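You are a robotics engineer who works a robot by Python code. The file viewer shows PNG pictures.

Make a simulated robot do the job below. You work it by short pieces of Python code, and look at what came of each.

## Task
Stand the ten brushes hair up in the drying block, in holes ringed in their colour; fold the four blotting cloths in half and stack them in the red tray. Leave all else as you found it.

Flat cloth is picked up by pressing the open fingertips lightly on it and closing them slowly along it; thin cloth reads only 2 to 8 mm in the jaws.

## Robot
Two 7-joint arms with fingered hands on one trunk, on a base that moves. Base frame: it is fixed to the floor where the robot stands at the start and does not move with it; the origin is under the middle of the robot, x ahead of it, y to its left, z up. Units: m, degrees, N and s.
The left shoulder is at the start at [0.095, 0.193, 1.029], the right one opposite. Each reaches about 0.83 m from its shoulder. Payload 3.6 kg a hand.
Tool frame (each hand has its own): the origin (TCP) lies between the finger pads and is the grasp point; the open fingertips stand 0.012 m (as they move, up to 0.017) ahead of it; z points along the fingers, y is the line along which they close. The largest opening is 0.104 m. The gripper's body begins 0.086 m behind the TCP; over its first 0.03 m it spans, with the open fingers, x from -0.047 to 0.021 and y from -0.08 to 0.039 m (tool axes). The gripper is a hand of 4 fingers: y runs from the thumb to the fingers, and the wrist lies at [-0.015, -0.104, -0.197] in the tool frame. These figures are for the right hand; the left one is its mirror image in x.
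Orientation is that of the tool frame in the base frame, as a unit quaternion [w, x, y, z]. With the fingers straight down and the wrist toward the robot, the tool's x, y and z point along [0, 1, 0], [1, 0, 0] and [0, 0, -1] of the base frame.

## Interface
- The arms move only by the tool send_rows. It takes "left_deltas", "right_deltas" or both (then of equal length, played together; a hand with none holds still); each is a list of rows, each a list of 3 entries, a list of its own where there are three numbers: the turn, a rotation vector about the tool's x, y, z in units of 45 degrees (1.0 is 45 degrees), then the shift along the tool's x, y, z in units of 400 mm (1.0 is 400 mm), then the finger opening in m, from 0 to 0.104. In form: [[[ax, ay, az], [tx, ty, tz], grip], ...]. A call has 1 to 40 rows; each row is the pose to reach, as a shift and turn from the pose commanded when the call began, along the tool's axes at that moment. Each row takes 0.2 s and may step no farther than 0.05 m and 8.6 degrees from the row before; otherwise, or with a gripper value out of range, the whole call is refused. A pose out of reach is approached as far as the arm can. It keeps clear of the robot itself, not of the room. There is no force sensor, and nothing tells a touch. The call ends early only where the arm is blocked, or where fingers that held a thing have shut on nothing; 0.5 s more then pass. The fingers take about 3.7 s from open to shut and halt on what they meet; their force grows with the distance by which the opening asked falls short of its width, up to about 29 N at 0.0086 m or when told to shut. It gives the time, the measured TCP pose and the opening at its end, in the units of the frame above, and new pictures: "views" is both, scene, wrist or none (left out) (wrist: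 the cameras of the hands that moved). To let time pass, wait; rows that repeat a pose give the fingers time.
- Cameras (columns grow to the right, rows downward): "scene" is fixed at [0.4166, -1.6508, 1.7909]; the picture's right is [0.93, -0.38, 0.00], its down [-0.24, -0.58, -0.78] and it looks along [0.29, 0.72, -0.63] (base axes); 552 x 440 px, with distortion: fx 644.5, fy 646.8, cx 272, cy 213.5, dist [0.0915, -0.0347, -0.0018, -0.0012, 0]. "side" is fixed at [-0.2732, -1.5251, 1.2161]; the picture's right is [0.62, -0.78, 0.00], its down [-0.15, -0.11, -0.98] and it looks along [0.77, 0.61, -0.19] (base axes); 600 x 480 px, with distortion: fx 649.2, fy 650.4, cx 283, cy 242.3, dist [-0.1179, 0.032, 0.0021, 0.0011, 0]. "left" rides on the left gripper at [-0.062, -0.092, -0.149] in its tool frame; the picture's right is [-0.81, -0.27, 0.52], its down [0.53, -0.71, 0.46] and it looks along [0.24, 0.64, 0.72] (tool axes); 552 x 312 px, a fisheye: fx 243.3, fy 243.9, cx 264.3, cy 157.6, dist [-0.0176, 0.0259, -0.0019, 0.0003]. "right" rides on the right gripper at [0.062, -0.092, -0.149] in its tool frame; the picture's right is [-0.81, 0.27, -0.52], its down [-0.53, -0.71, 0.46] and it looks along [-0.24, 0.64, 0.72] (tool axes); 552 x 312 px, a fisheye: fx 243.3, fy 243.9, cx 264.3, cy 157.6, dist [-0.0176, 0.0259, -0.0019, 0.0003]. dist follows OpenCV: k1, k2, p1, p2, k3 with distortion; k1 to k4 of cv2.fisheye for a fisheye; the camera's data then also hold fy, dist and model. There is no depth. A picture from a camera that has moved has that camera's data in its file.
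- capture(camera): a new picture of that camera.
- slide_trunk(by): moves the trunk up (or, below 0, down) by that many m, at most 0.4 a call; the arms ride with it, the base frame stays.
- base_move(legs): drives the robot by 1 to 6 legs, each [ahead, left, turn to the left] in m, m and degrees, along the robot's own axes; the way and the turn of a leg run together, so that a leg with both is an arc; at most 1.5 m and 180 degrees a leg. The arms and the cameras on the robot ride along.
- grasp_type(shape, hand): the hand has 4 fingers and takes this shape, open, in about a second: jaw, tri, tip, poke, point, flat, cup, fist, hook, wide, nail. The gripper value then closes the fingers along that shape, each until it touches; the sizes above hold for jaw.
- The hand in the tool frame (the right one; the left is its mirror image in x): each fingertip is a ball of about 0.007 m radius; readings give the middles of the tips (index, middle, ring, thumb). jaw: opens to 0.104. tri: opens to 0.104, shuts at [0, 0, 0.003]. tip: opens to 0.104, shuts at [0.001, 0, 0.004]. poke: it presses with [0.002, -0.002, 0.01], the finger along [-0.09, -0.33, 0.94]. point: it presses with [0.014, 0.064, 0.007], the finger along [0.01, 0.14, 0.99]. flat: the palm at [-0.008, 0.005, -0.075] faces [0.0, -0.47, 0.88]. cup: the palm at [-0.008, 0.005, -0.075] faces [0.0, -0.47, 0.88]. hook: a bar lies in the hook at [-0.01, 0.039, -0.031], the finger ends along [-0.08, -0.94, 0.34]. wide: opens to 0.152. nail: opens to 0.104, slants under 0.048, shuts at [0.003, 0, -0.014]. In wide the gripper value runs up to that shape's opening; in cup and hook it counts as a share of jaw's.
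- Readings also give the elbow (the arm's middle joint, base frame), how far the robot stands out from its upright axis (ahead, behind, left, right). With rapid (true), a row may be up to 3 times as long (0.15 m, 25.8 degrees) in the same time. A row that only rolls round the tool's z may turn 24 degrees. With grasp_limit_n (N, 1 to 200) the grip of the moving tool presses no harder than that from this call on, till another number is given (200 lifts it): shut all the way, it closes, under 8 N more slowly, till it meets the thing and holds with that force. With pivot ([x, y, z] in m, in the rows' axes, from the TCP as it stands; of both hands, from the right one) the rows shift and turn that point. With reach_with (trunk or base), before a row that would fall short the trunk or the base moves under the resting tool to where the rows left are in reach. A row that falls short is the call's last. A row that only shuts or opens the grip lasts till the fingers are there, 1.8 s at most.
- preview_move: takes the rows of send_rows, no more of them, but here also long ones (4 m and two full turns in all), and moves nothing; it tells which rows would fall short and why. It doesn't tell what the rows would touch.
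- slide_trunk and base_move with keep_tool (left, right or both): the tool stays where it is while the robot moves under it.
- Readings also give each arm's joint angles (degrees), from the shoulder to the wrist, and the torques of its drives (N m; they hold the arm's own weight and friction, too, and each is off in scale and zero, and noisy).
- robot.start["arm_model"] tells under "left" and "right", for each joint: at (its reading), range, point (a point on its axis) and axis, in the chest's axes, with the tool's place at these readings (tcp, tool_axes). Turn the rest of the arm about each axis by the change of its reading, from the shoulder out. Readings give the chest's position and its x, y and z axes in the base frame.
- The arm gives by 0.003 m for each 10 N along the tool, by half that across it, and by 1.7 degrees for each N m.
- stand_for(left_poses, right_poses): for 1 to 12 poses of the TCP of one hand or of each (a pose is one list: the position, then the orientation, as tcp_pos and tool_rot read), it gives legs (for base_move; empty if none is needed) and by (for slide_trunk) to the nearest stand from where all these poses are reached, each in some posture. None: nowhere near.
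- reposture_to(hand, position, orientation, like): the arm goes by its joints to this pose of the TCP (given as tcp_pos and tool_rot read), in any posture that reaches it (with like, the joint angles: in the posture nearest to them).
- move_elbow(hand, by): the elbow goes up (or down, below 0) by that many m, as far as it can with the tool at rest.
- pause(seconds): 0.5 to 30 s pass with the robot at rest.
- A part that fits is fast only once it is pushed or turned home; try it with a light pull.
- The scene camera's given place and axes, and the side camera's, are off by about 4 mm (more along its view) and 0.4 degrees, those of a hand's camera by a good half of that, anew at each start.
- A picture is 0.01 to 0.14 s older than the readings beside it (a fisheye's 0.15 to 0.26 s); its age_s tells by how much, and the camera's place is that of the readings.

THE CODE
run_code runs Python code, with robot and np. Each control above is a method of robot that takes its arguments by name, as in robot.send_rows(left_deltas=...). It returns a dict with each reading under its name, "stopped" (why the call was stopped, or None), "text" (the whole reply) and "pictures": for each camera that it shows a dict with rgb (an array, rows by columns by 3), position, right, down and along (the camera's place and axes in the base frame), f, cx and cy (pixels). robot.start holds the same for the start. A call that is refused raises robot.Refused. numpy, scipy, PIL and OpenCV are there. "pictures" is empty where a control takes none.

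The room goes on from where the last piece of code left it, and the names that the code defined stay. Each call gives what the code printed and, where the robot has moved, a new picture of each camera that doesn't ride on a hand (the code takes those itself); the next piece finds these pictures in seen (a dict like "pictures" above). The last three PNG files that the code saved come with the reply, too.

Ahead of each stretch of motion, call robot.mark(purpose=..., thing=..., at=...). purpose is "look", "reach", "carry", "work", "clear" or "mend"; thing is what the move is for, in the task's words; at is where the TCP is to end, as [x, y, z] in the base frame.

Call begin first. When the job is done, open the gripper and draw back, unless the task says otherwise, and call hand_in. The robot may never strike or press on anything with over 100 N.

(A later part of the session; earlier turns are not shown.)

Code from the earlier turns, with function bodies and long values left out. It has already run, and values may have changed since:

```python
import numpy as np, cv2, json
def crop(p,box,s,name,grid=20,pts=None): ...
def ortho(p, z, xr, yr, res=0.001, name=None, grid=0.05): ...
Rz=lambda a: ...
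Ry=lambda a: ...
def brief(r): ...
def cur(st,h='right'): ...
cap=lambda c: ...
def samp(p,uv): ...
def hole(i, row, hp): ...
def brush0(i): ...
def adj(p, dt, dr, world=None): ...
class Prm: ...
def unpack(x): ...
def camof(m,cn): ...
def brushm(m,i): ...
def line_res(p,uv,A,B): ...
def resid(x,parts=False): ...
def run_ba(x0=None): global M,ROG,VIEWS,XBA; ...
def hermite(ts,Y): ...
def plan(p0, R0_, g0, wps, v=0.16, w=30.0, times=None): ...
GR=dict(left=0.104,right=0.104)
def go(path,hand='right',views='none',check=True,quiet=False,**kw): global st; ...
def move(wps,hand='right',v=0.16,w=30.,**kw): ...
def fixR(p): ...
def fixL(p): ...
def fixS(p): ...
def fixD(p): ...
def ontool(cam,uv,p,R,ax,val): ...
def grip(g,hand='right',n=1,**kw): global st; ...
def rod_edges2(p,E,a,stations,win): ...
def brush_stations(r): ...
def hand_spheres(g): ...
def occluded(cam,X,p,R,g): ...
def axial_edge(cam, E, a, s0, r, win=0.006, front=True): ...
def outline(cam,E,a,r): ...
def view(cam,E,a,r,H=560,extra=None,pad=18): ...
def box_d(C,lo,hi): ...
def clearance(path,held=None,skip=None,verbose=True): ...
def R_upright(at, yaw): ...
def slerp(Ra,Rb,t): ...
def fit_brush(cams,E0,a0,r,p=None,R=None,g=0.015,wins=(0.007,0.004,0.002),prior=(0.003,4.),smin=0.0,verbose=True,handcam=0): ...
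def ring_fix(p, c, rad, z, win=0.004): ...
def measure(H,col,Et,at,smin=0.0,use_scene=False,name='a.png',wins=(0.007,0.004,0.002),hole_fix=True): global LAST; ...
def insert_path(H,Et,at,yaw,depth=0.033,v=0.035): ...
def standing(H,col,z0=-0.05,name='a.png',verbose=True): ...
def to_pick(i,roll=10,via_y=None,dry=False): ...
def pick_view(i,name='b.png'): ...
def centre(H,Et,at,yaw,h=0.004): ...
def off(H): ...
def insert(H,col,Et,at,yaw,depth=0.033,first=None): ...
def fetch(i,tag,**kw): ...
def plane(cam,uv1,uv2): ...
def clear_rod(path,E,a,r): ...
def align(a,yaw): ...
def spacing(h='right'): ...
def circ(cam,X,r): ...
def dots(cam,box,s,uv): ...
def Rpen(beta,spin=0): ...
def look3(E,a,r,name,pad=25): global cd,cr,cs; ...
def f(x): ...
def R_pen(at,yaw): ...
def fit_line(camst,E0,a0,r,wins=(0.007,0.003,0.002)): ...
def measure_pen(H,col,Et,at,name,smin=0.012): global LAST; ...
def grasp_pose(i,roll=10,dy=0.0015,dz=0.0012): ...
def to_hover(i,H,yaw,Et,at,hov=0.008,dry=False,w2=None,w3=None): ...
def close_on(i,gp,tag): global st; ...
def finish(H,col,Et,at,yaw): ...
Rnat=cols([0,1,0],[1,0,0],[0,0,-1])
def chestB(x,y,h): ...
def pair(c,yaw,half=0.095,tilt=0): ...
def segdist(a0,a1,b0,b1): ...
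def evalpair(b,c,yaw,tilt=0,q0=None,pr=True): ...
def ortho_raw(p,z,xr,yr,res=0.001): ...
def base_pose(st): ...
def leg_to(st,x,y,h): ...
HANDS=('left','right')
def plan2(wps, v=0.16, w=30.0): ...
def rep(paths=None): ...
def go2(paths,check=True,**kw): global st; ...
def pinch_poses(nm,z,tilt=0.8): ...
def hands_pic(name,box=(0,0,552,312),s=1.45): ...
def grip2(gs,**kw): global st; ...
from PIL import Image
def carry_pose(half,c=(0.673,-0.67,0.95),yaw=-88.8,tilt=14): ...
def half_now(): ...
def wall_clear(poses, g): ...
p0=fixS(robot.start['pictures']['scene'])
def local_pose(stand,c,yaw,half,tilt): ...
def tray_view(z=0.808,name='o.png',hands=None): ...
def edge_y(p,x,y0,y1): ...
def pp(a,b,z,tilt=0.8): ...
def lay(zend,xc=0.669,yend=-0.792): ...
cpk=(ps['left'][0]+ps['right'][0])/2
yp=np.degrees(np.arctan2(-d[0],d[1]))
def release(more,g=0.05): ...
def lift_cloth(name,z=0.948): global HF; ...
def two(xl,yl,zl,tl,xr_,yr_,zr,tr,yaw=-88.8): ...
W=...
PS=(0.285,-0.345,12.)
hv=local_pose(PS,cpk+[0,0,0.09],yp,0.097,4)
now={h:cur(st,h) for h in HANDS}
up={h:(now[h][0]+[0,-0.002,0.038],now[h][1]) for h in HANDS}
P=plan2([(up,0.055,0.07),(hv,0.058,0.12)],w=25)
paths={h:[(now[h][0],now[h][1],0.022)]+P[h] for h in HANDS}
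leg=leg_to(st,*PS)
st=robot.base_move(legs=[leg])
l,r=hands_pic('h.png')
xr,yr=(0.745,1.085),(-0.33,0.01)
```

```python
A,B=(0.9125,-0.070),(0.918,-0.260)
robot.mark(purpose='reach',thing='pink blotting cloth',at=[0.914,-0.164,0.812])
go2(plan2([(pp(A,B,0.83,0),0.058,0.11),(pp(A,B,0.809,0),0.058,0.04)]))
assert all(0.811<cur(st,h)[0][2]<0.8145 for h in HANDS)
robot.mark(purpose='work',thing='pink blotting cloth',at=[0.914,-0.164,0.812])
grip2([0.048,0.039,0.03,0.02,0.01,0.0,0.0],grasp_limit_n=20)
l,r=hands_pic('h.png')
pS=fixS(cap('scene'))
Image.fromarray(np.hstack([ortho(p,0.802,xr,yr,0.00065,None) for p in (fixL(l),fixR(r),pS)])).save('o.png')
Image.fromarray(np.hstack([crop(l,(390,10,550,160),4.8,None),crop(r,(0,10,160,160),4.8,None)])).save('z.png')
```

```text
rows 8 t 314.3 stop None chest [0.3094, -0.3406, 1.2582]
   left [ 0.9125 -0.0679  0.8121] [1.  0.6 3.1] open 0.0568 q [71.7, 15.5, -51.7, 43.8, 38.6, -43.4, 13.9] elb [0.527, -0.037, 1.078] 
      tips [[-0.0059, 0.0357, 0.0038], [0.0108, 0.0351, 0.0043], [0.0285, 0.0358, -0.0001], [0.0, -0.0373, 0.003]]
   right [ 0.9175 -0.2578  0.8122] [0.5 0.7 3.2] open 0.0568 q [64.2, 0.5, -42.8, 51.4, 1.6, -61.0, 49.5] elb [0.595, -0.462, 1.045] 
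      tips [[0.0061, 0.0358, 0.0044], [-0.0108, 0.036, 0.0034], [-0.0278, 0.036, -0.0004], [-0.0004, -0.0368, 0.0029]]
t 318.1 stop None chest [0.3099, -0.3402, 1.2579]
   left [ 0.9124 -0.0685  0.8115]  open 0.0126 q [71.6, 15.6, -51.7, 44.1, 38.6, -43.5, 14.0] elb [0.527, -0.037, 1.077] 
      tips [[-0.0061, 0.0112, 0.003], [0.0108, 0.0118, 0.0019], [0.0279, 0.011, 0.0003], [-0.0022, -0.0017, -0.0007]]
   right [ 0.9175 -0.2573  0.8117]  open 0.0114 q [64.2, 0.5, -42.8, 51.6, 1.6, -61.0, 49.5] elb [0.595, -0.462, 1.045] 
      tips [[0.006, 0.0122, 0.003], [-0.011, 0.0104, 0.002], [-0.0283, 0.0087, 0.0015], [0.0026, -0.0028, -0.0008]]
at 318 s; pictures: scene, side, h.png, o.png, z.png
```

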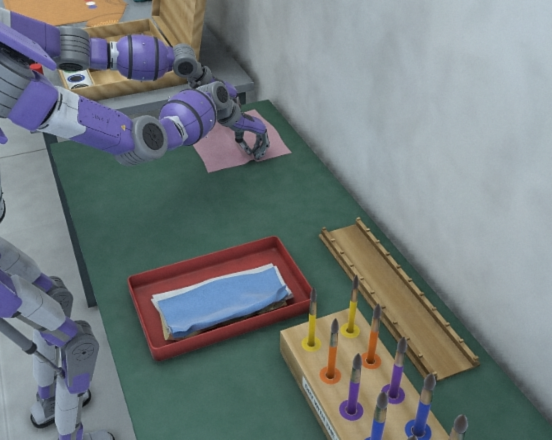

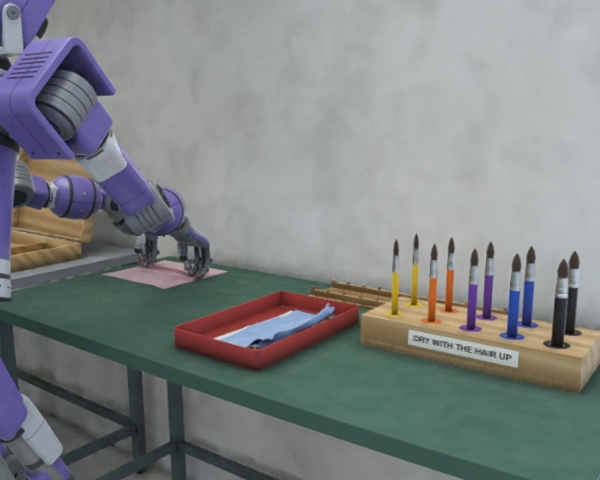

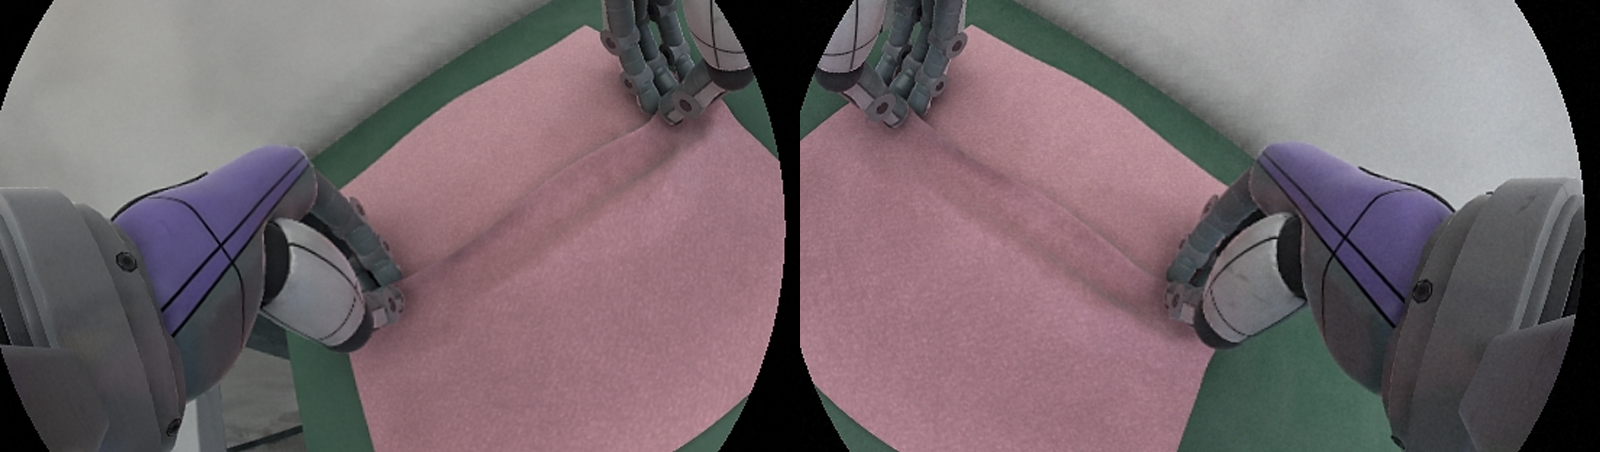

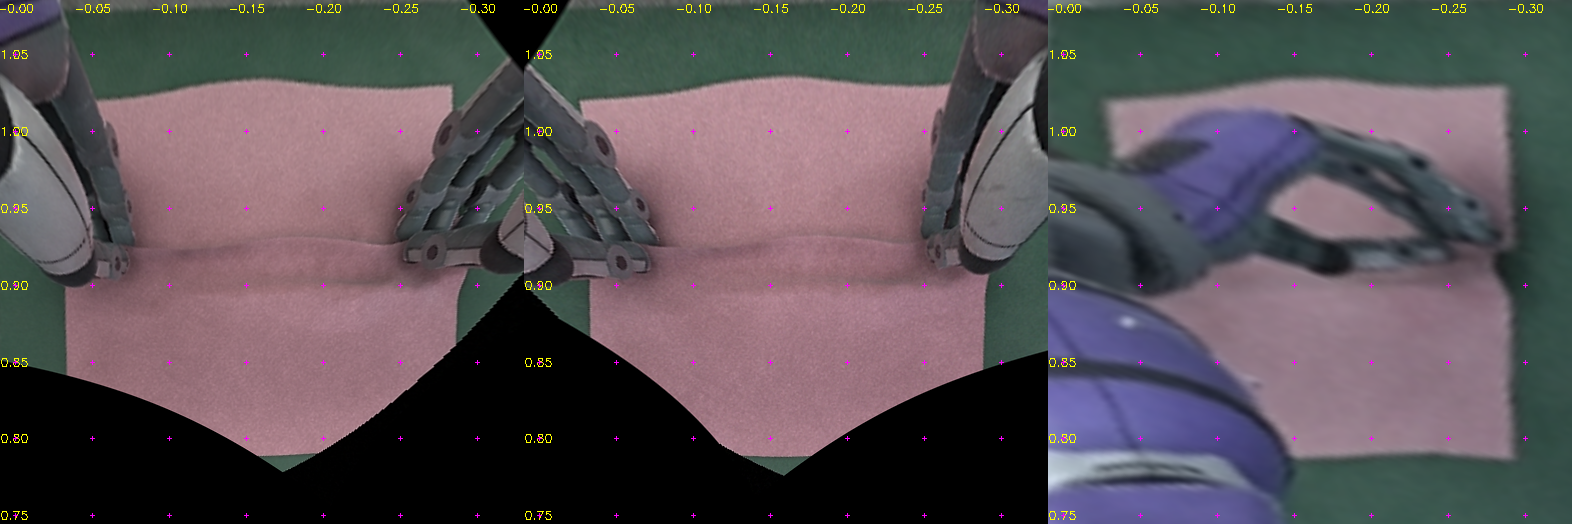

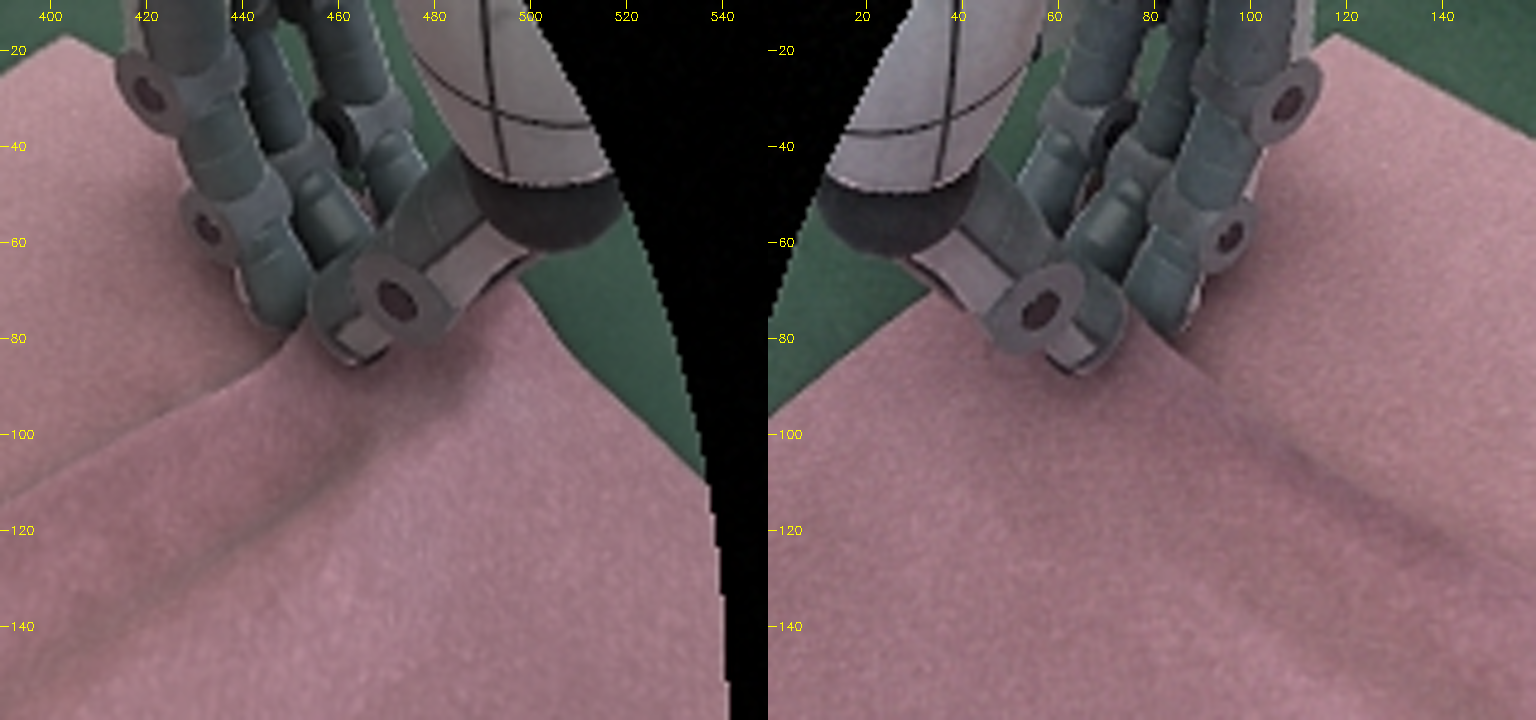

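```python
A,B=(0.9085,-0.070),(0.9125,-0.259)
robot.mark(purpose='mend',thing='pink blotting cloth',at=[0.91,-0.164,0.812])
now={h:cur(st,h) for h in HANDS}
up=pp(A,B,0.819,1.2); dn=pp(A,B,0.8093,1.2)
P={h:[(now[h][0]+[0,0,0.0095],now[h][1],0.0)]+[(up[h][0]+[0.002*k,0,0.002],up[h][1],0.027) for k in (2,1,0,0)]+[(up[h][0]+[0,0,-0.002],up[h][1],0.027),(dn[h][0]+[0,0,0.003],dn[h][1],0.027),(dn[h][0],dn[h][1],0.027)] for h in HANDS}
# rows count from the commanded pose, which lies 3 mm under the measured one
P={h:[(p+[0,0,0.003],R,g) for p,R,g in P[h]] for h in HANDS}
go2(P)
l0,r0=hands_pic('h0.png')
Image.fromarray(np.hstack([ortho(p,0.802,xr,yr,0.00065,None) for p in (fixL(l0),fixR(r0))])).save('o.png')
```

```text
rows 8 t 320.2 stop None chest [0.3097, -0.3405, 1.2581]
   left [ 0.9074 -0.0691  0.8128] [-0.1 -0.6  0.5] open 0.0272 q [70.0, 17.2, -51.3, 48.0, 37.4, -44.1, 15.7] elb [0.519, -0.029, 1.072] 
      tips [[-0.0061, 0.0213, 0.0044], [0.0099, 0.0203, 0.0044], [0.0287, 0.0206, 0.0005], [0.0011, -0.0218, 0.0034]]
   right [ 0.9111 -0.2581  0.8128] [-0.4 -0.6  0.5] open 0.0268 q [62.6, 1.2, -43.0, 54.9, 0.3, -62.5, 50.3] elb [0.59, -0.467, 1.038] 
      tips [[0.0059, 0.0213, 0.0035], [-0.0115, 0.0211, 0.0041], [-0.0276, 0.021, 0.0008], [-0.0004, -0.021, 0.0033]]
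at 320 s; pictures: scene, side, h0.png, o.png
```

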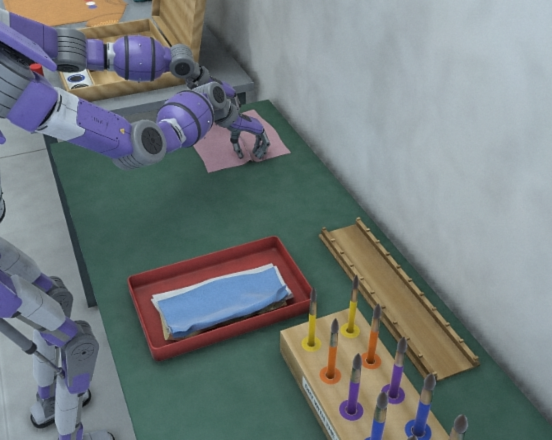

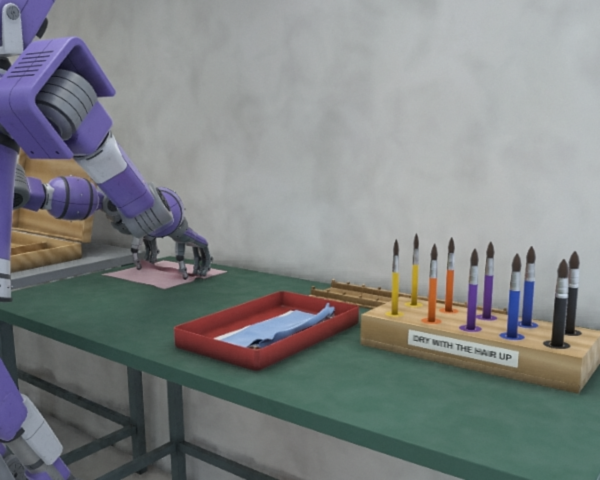

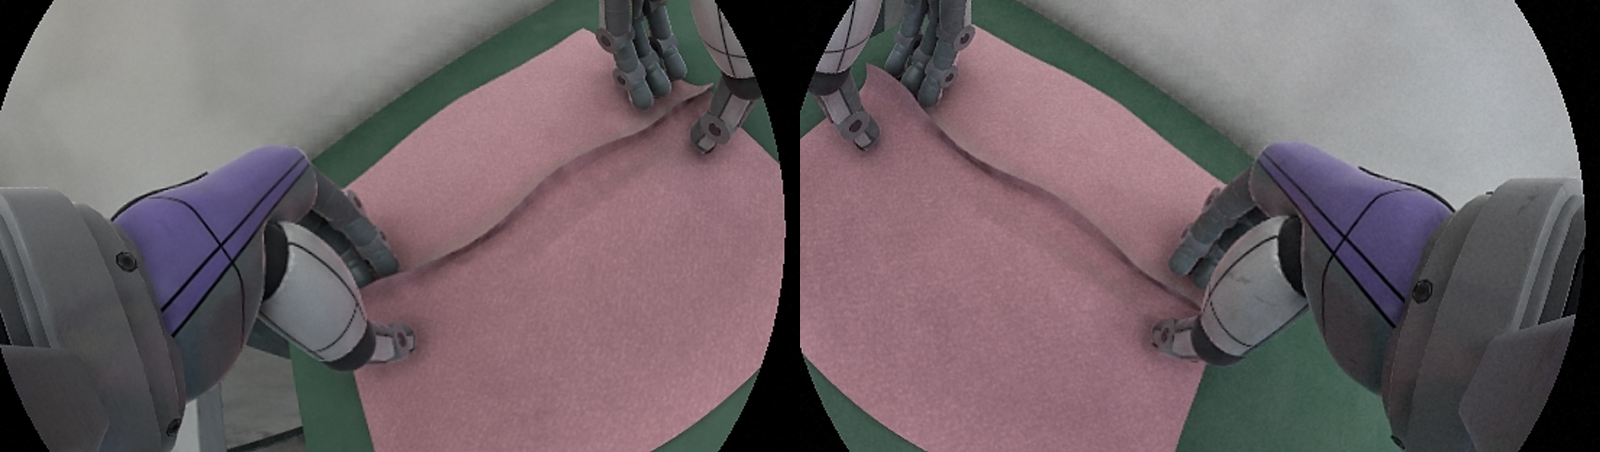

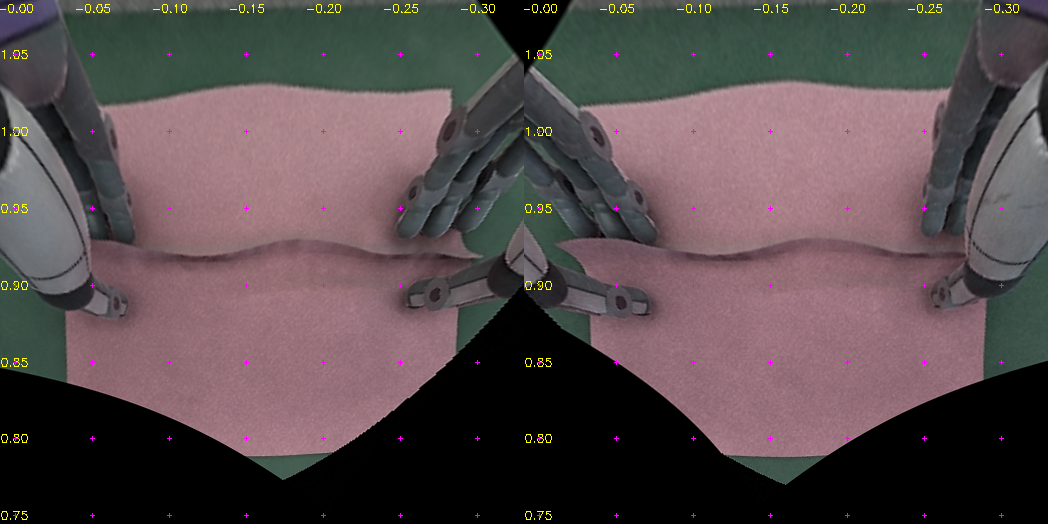

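```python
robot.mark(purpose='work',thing='pink blotting cloth',at=[0.91,-0.164,0.812])
grip2([0.018,0.009,0.0,0.0],grasp_limit_n=20)
l,r=hands_pic('h.png')
pS=fixS(cap('scene'))
Image.fromarray(np.hstack([ortho(p,0.802,xr,yr,0.00065,None) for p in (fixL(l),fixR(r),pS)])).save('o.png')
Image.fromarray(np.hstack([crop(l,(390,10,550,160),4.8,None),crop(r,(0,10,160,160),4.8,None)])).save('z.png')
```

```text
t 321.9 stop None chest [0.3101, -0.3404, 1.2579]
   left [ 0.9076 -0.0694  0.8119]  open 0.0096 q [69.9, 17.3, -51.3, 48.2, 37.2, -43.8, 15.8] elb [0.519, -0.029, 1.071] 
      tips [[-0.0074, 0.0112, 0.0031], [0.011, 0.0102, 0.0025], [0.0285, 0.0071, 0.0001], [-0.0021, -0.0027, -0.0002]]
   right [ 0.9108 -0.2582  0.811 ]  open 0.011 q [62.5, 1.2, -43.1, 54.8, 0.1, -62.4, 50.5] elb [0.589, -0.467, 1.038] 
      tips [[0.0067, 0.0109, 0.0032], [-0.0111, 0.01, 0.0015], [-0.0281, 0.0077, 0.0015], [0.0015, -0.0024, -0.0006]]
at 322 s; pictures: scene, side, h.png, o.png, z.png
```

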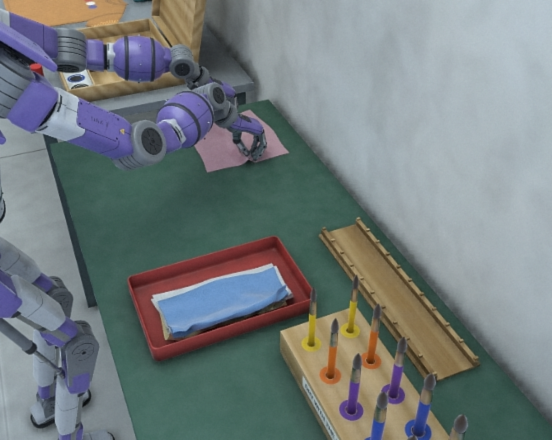

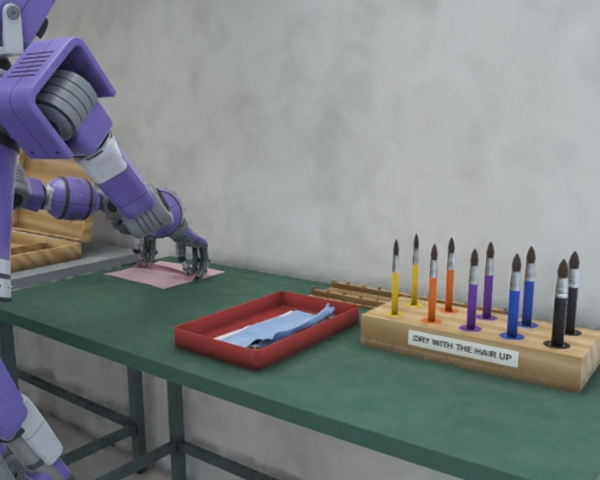

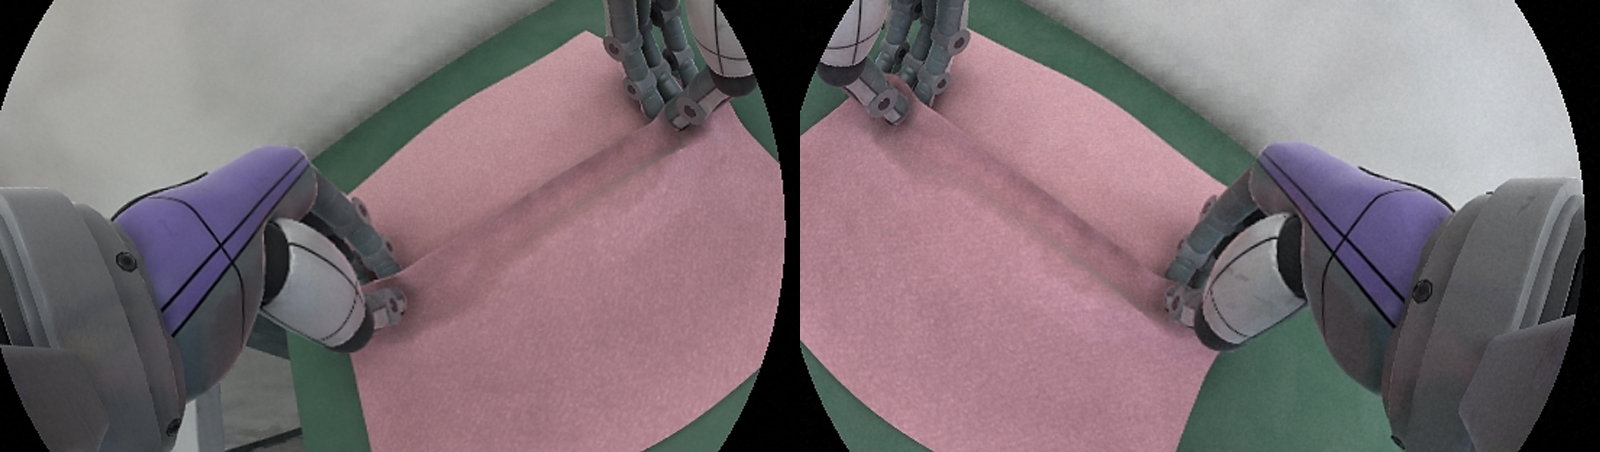

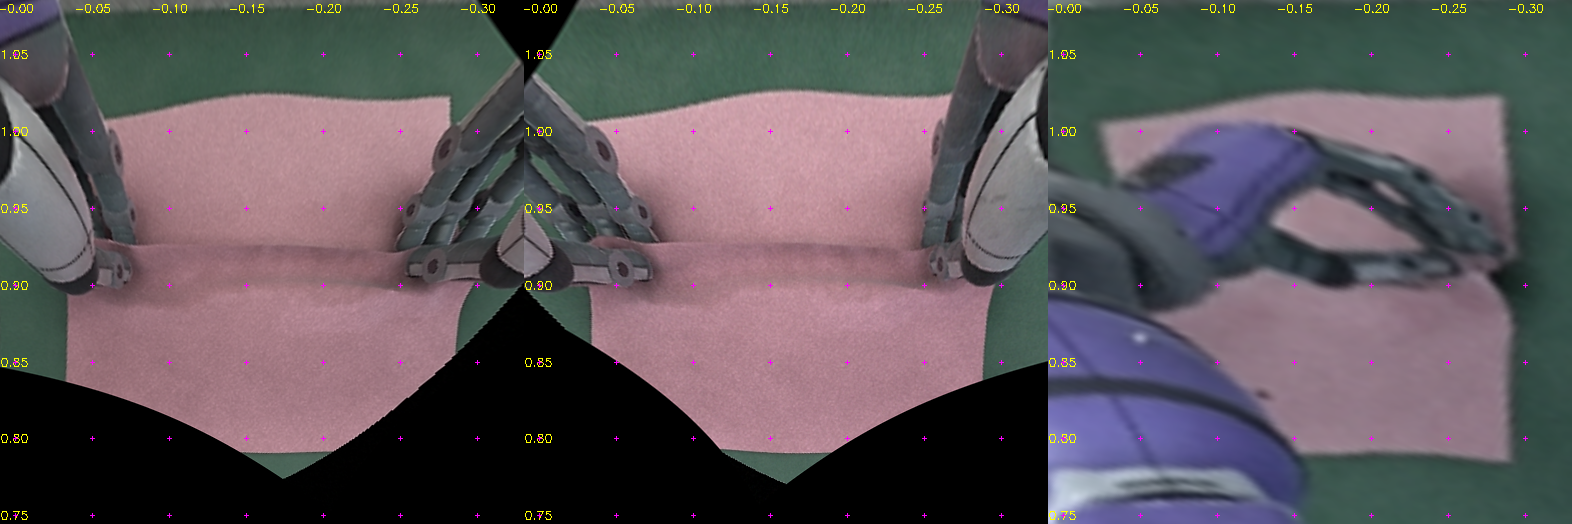

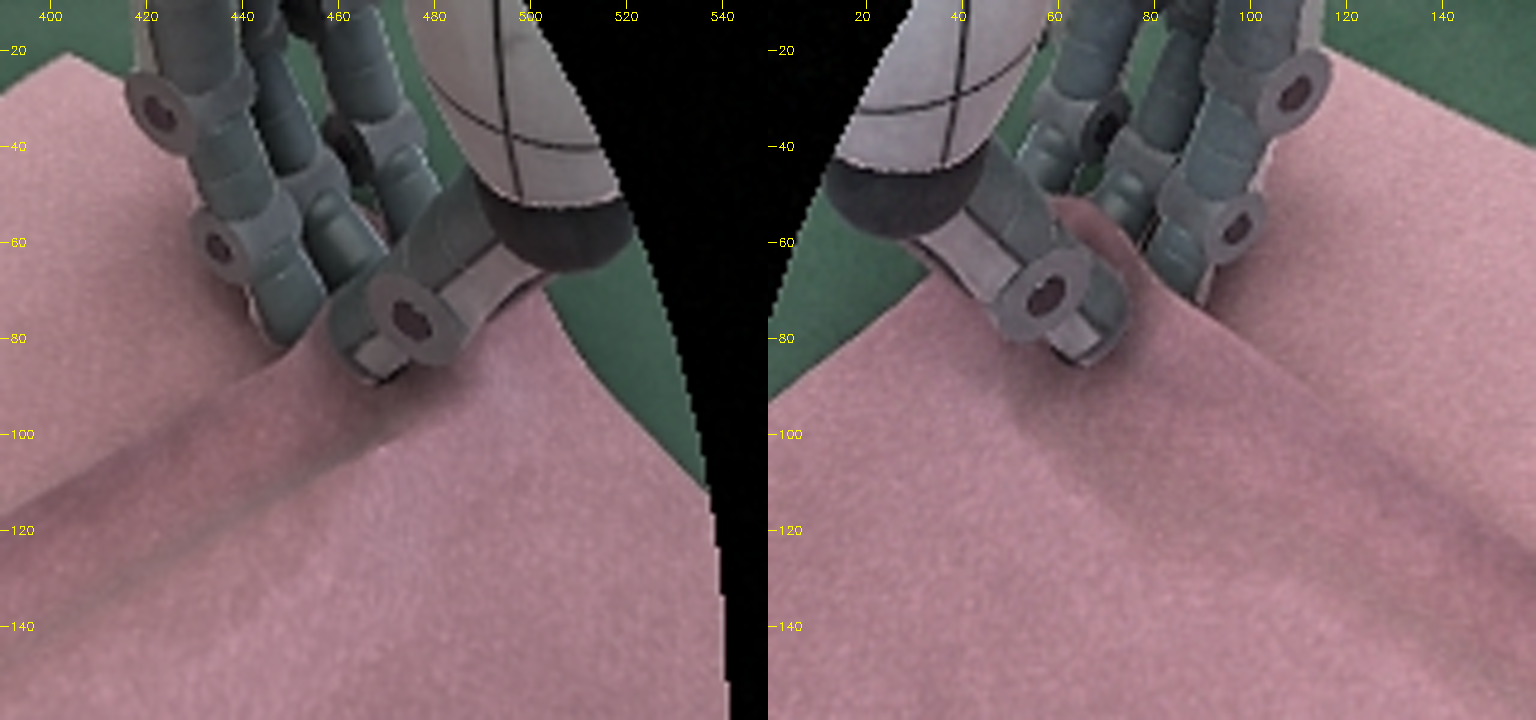

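```python
A,B=(0.907,-0.070),(0.9135,-0.259)
robot.mark(purpose='mend',thing='pink blotting cloth',at=[0.91,-0.164,0.812])
now={h:cur(st,h) for h in HANDS}
mid=pp(A,B,0.822,4.5); up=pp(A,B,0.822,8); dn=pp(A,B,0.811,8)
P={h:[(now[h][0]+[0,0,0.006],now[h][1],0.0),(mid[h][0],mid[h][1],0.036)]+[(up[h][0],up[h][1],0.036)]*4+[(up[h][0]+[0,0,-0.004],up[h][1],0.036),(dn[h][0]+[0,0,0.003],dn[h][1],0.036),(dn[h][0],dn[h][1],0.036)] for h in HANDS}
P={h:[(p+[0,0,now[h][0][2]-0.8097],R,g) for p,R,g in P[h]] for h in HANDS}
go2(P)
l0,r0=hands_pic('h0.png')
Image.fromarray(np.hstack([ortho(p,0.802,xr,yr,0.00065,None) for p in (fixL(l0),fixR(r0))])).save('o.png')
Image.fromarray(np.hstack([crop(l0,(390,10,550,160),4.8,None),crop(r0,(0,10,160,160),4.8,None)])).save('z.png')
```

```text
rows 9 t 324.4 stop None chest [0.309, -0.3407, 1.258]
   left [ 0.9051 -0.0681  0.8156] [-0.9  0.4  2.4] open 0.0382 q [65.8, 21.4, -52.3, 56.9, 29.9, -39.4, 24.9] elb [0.497, -0.012, 1.058] 
      tips [[-0.0054, 0.0257, 0.0034], [0.011, 0.0249, 0.0048], [0.0276, 0.026, 0.0002], [-0.0003, -0.0256, 0.0034]]
   right [ 0.9125 -0.2565  0.8158] [0.  1.  3.5] open 0.0356 q [59.7, 3.4, -46.1, 60.2, -6.0, -59.8, 56.2] elb [0.58, -0.479, 1.026] 
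      tips [[0.0054, 0.0259, 0.0043], [-0.0113, 0.0246, 0.0044], [-0.0281, 0.0263, 0.0021], [-0.0011, -0.0252, 0.0037]]
at 324 s; pictures: scene, side, h0.png, o.png, z.png
```

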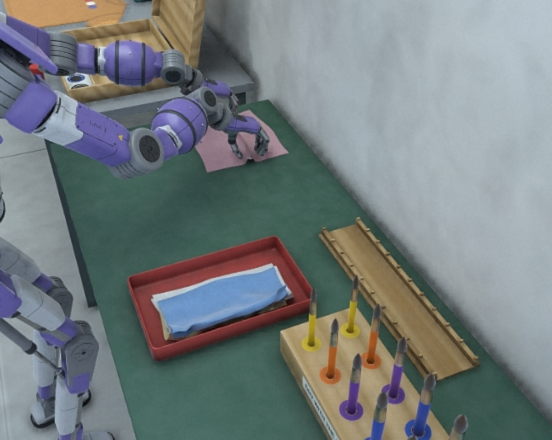

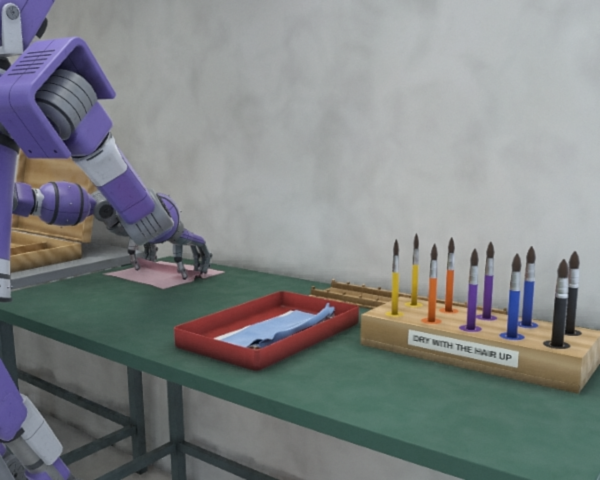

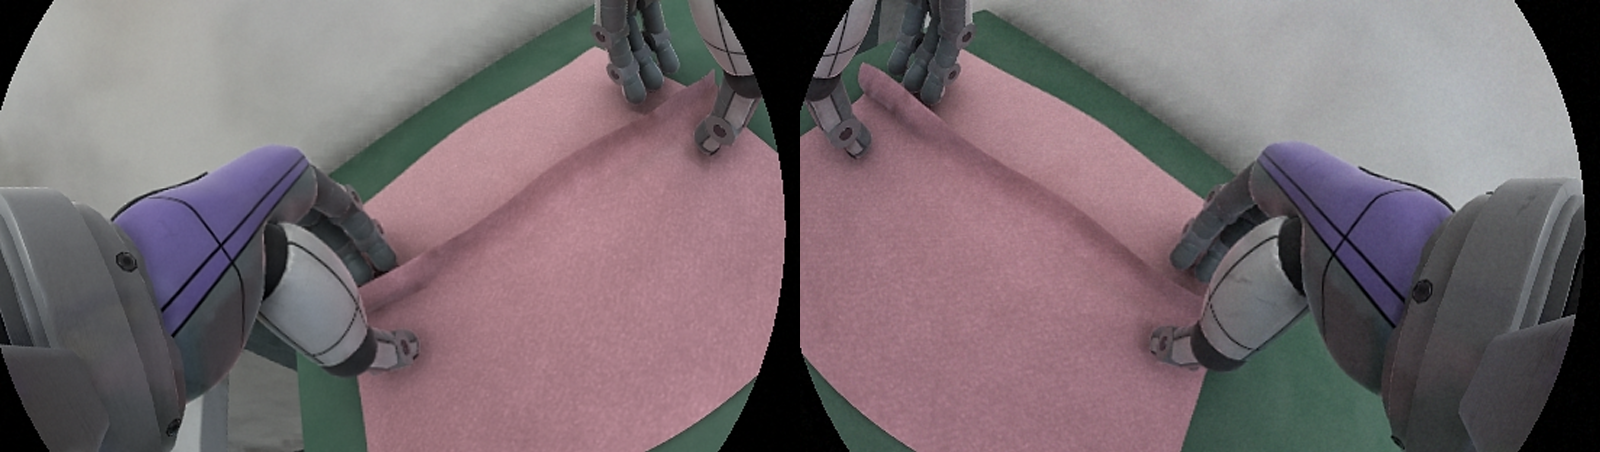

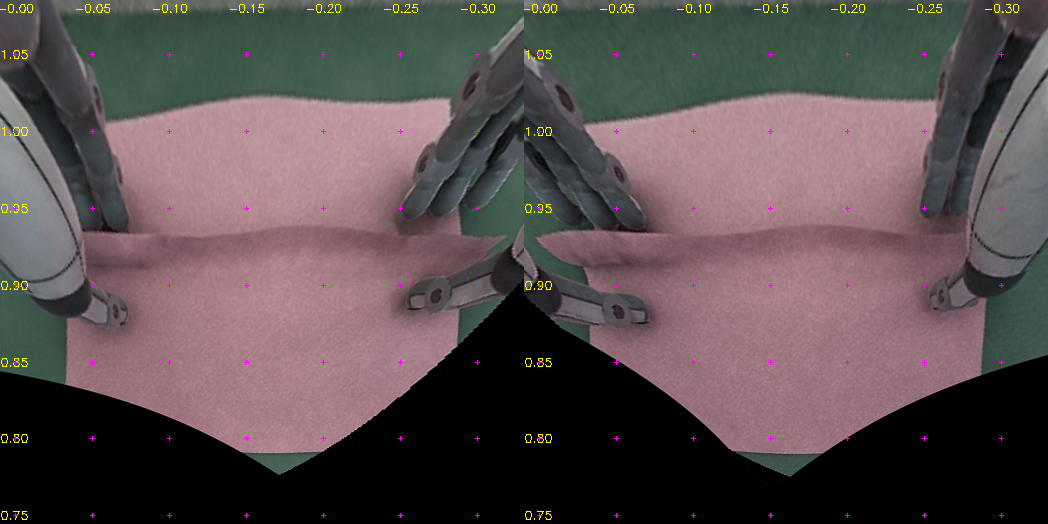

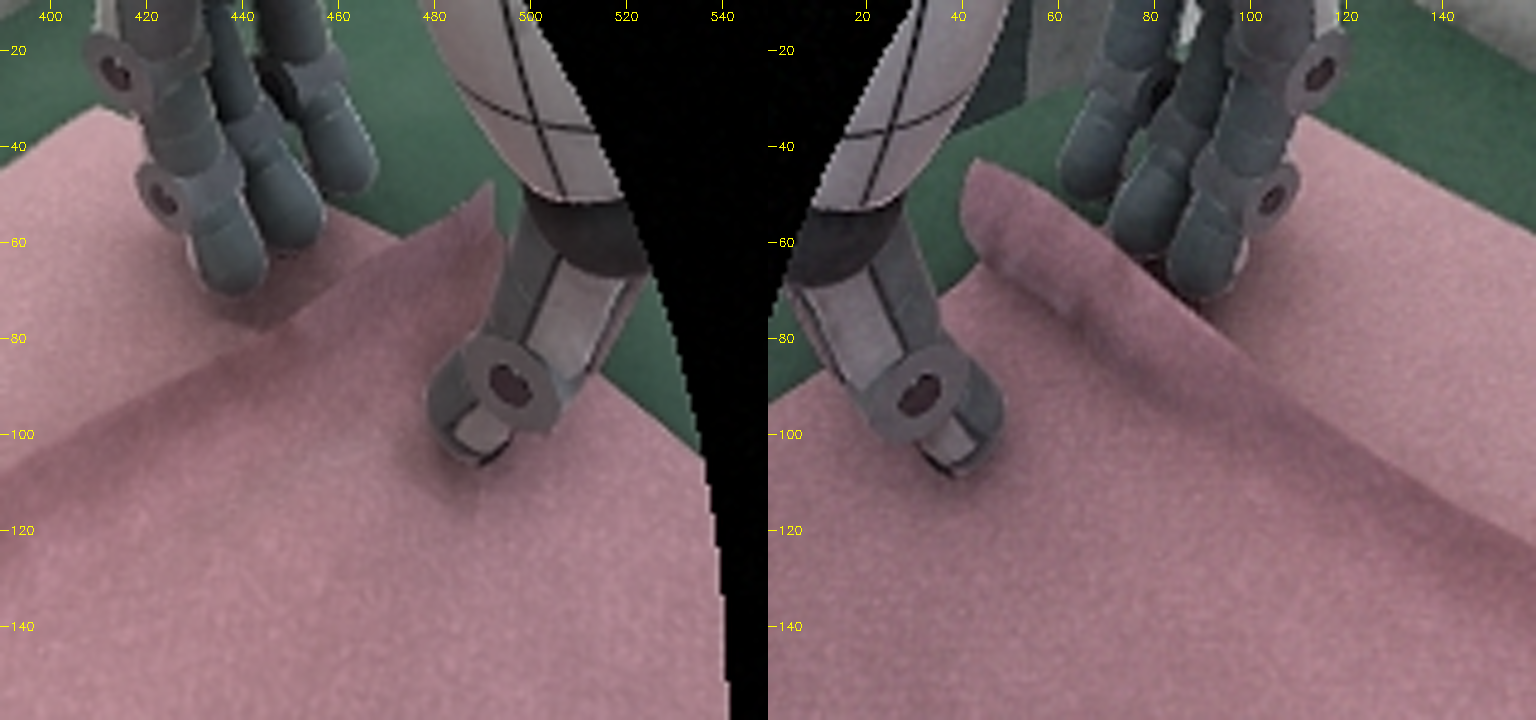

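```python
robot.mark(purpose='work',thing='pink blotting cloth',at=[0.91,-0.164,0.812])
rows=[[[0,0,0],[0,0,dz/0.4],g] for dz,g in [(0.0003,0.031),(0.0006,0.026),(0.0009,0.021),(0.0012,0.016),(0.0015,0.011),(0.0015,0.005),(0.0015,0.0),(0.0015,0.0)]]
st=robot.send_rows(left_deltas=rows,right_deltas=rows,views='none',grasp_limit_n=20); GR['left']=GR['right']=0.0; rep()
l,r=hands_pic('h.png')
pS=fixS(cap('scene'))
Image.fromarray(np.hstack([ortho(p,0.802,xr,yr,0.00065,None) for p in (fixL(l),fixR(r),pS)])).save('o.png')
Image.fromarray(np.hstack([crop(l,(390,10,550,160),4.8,None),crop(r,(0,10,160,160),4.8,None)])).save('z.png')
```

```text
t 328.4 stop None chest [0.3103, -0.3402, 1.2577]
   left [ 0.9053 -0.067   0.8113]  open 0.0072 q [65.5, 21.3, -52.3, 56.6, 29.4, -38.7, 25.1] elb [0.496, -0.012, 1.056] 
      tips [[-0.0067, 0.0106, 0.0033], [0.0111, 0.0093, 0.0018], [0.028, 0.0059, -0.0001], [-0.0008, -0.0033, 0.0009]]
   right [ 0.9129 -0.2573  0.8104]  open 0.0078 q [59.5, 3.3, -46.1, 59.6, -6.4, -59.2, 56.6] elb [0.579, -0.479, 1.025] 
      tips [[0.0052, 0.0084, 0.003], [-0.0109, 0.0077, 0.0021], [-0.0288, 0.0052, 0.0], [-0.0002, -0.0049, 0.0001]]
at 328 s; pictures: scene, side, h.png, o.png, z.png
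```

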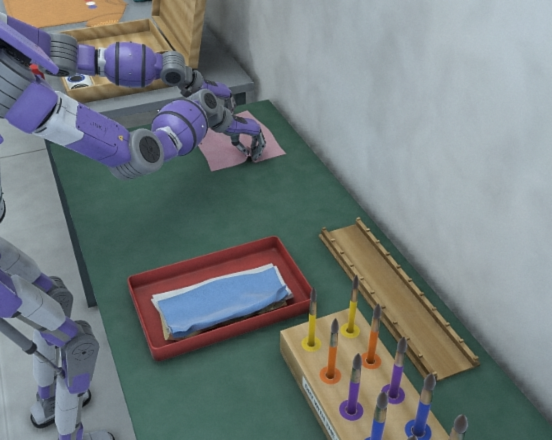

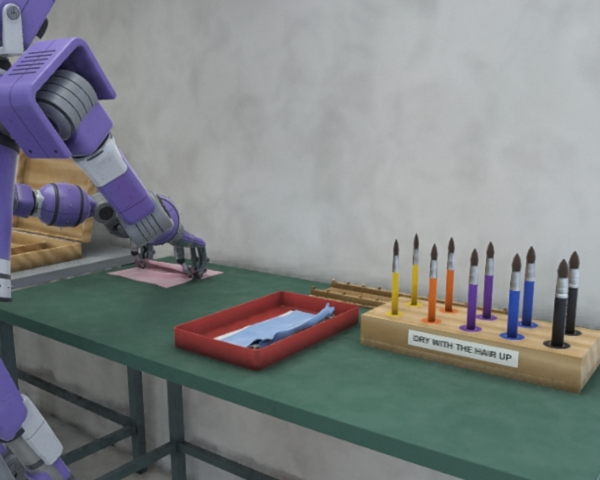

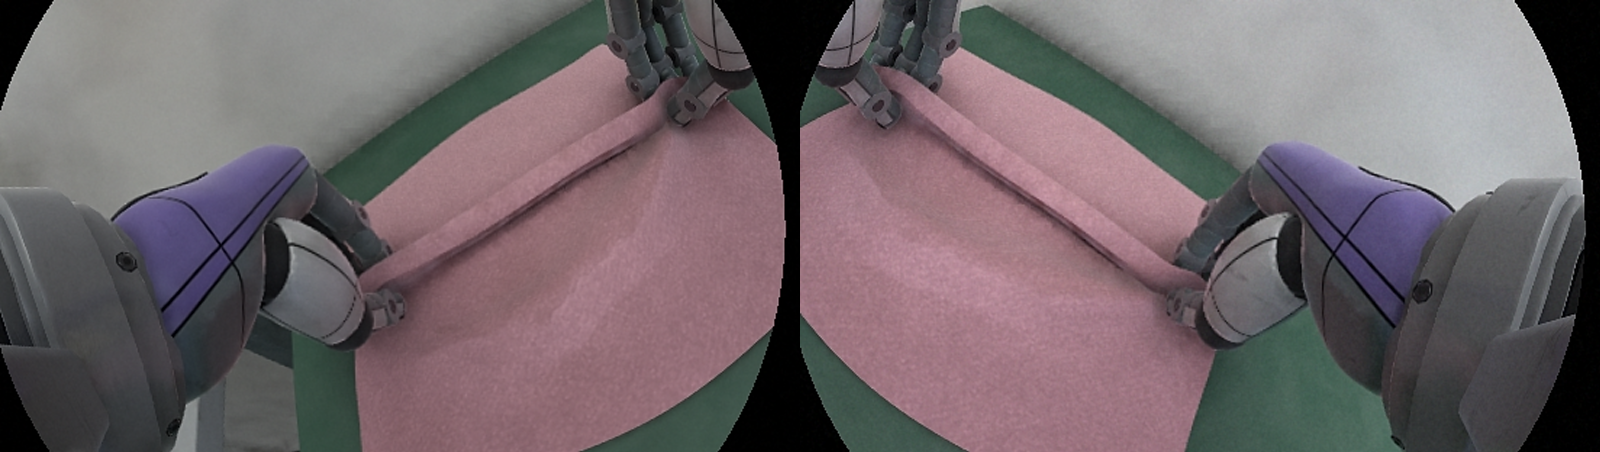

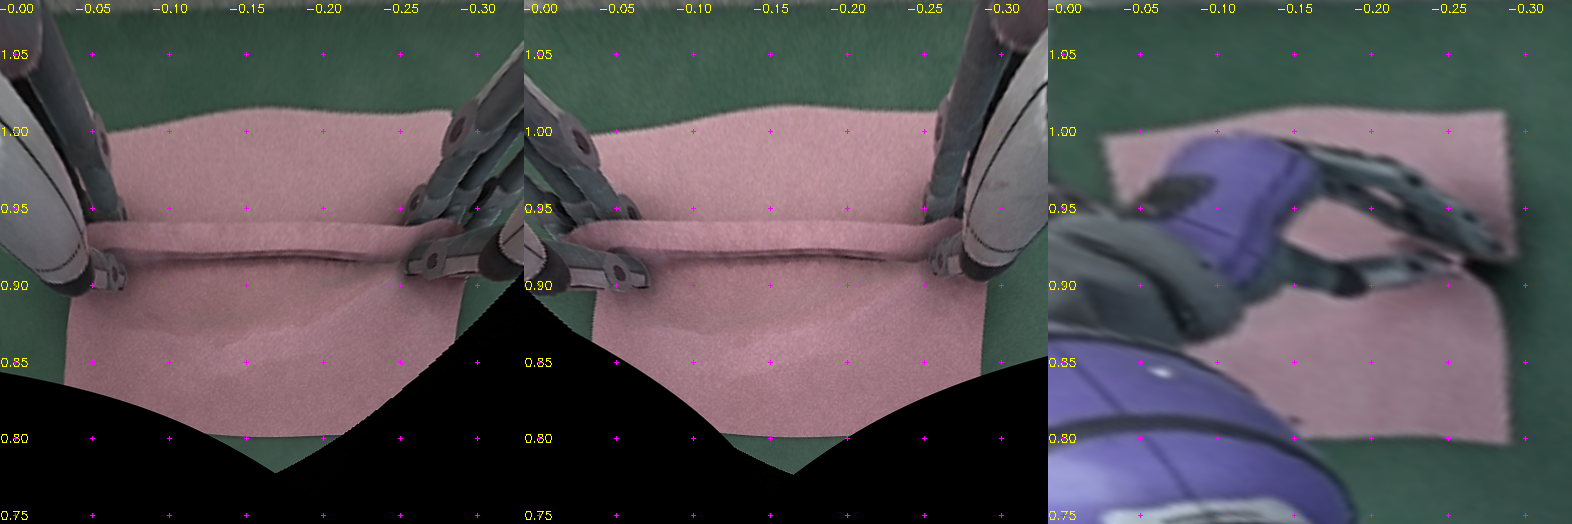

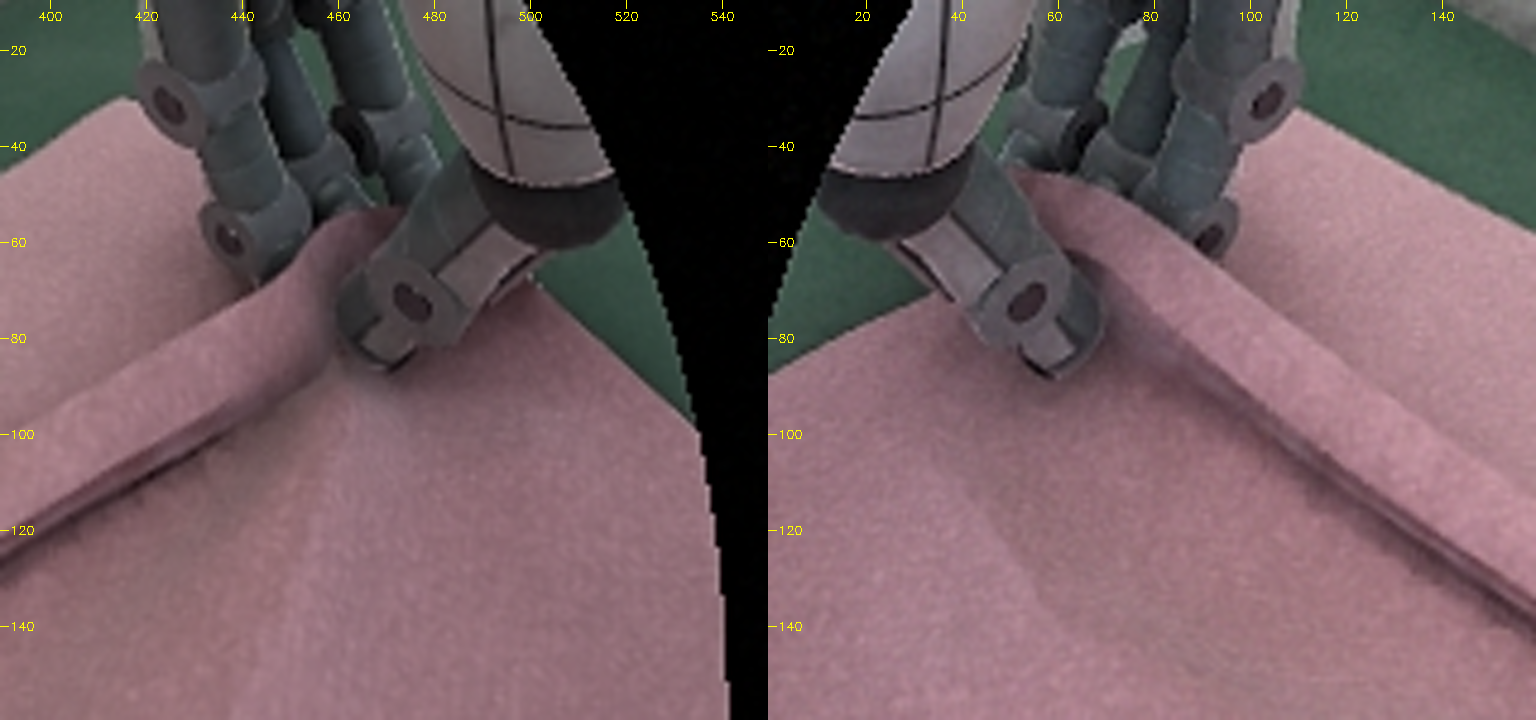

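```python
now={h:cur(st,h) for h in HANDS}; C=(now['left'][0]+now['right'][0])/2; HF=half_now()
d=now['left'][0]-now['right'][0]; yw=np.degrees(np.arctan2(-d[0],d[1]))
cp=carry_pose(HF,c=(0.674,-0.662,0.919),tilt=11); cc=(cp['left'][0]+cp['right'][0])/2
d=cp['left'][0]-cp['right'][0]; y2=np.degrees(np.arctan2(-d[0],d[1])); print(C,cc,yw,y2,HF)
robot.mark(purpose='work',thing='pink blotting cloth',at=[float(v) for v in cc])
m=C+0.08*(cc-C); m[2]=0.905; m2=C+0.5*(cc-C); m2[2]=0.932
paths=plan2([(pair(C+[0,0,0.03],yw,half=HF,tilt=7),0.0,0.05),(pair(m,yw+0.08*(y2-yw),half=HF,tilt=7),0.0,0.08),(pair(m2,yw+0.5*(y2-yw),half=HF,tilt=10),0.0,0.10),(cp,0.0,0.10)],w=24)
try: go2(paths)
except RuntimeError as e: print(e)
l,r=hands_pic('h.png')
pS=fixS(cap('scene')); pD=fixD(cap('side'))
Image.fromarray(np.hstack([crop(pS,(110,60,290,220),4.4,None),crop(pD,(70,180,250,340),4.4,None)])).save('z.png')
```

```text
[ 0.9091 -0.1621  0.8109] [ 0.7521 -0.1506  0.919 ] 2.287002828974359 -25.356348775210154 0.0952269132125997
rows 19 t 332.7 stop None chest [0.3111, -0.3402, 1.2575]
   left [ 0.7934 -0.0647  0.9172] [ 0.5 -0.2 -1.8] open 0.0044 q [60.1, 49.9, -50.3, 96.7, 61.9, -43.9, -1.6] elb [0.4, 0.103, 1.098] 
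      tips [[-0.0051, 0.0101, 0.0039], [0.0107, 0.0073, 0.002], [0.028, 0.0046, 0.0002], [-0.0004, -0.0035, 0.0004]]
   right [ 0.7121 -0.2366  0.9181] [ 0.8  0.  -0.9] open 0.0076 q [43.5, -6.1, -54.2, 101.0, -35.7, -115.2, 72.7] elb [0.495, -0.442, 0.977] 
      tips [[0.0052, 0.0084, 0.003], [-0.0109, 0.0077, 0.0021], [-0.0288, 0.0052, 0.0], [-0.0006, -0.0028, 0.0]]
at 333 s; pictures: scene, side, h.png, z.png
```

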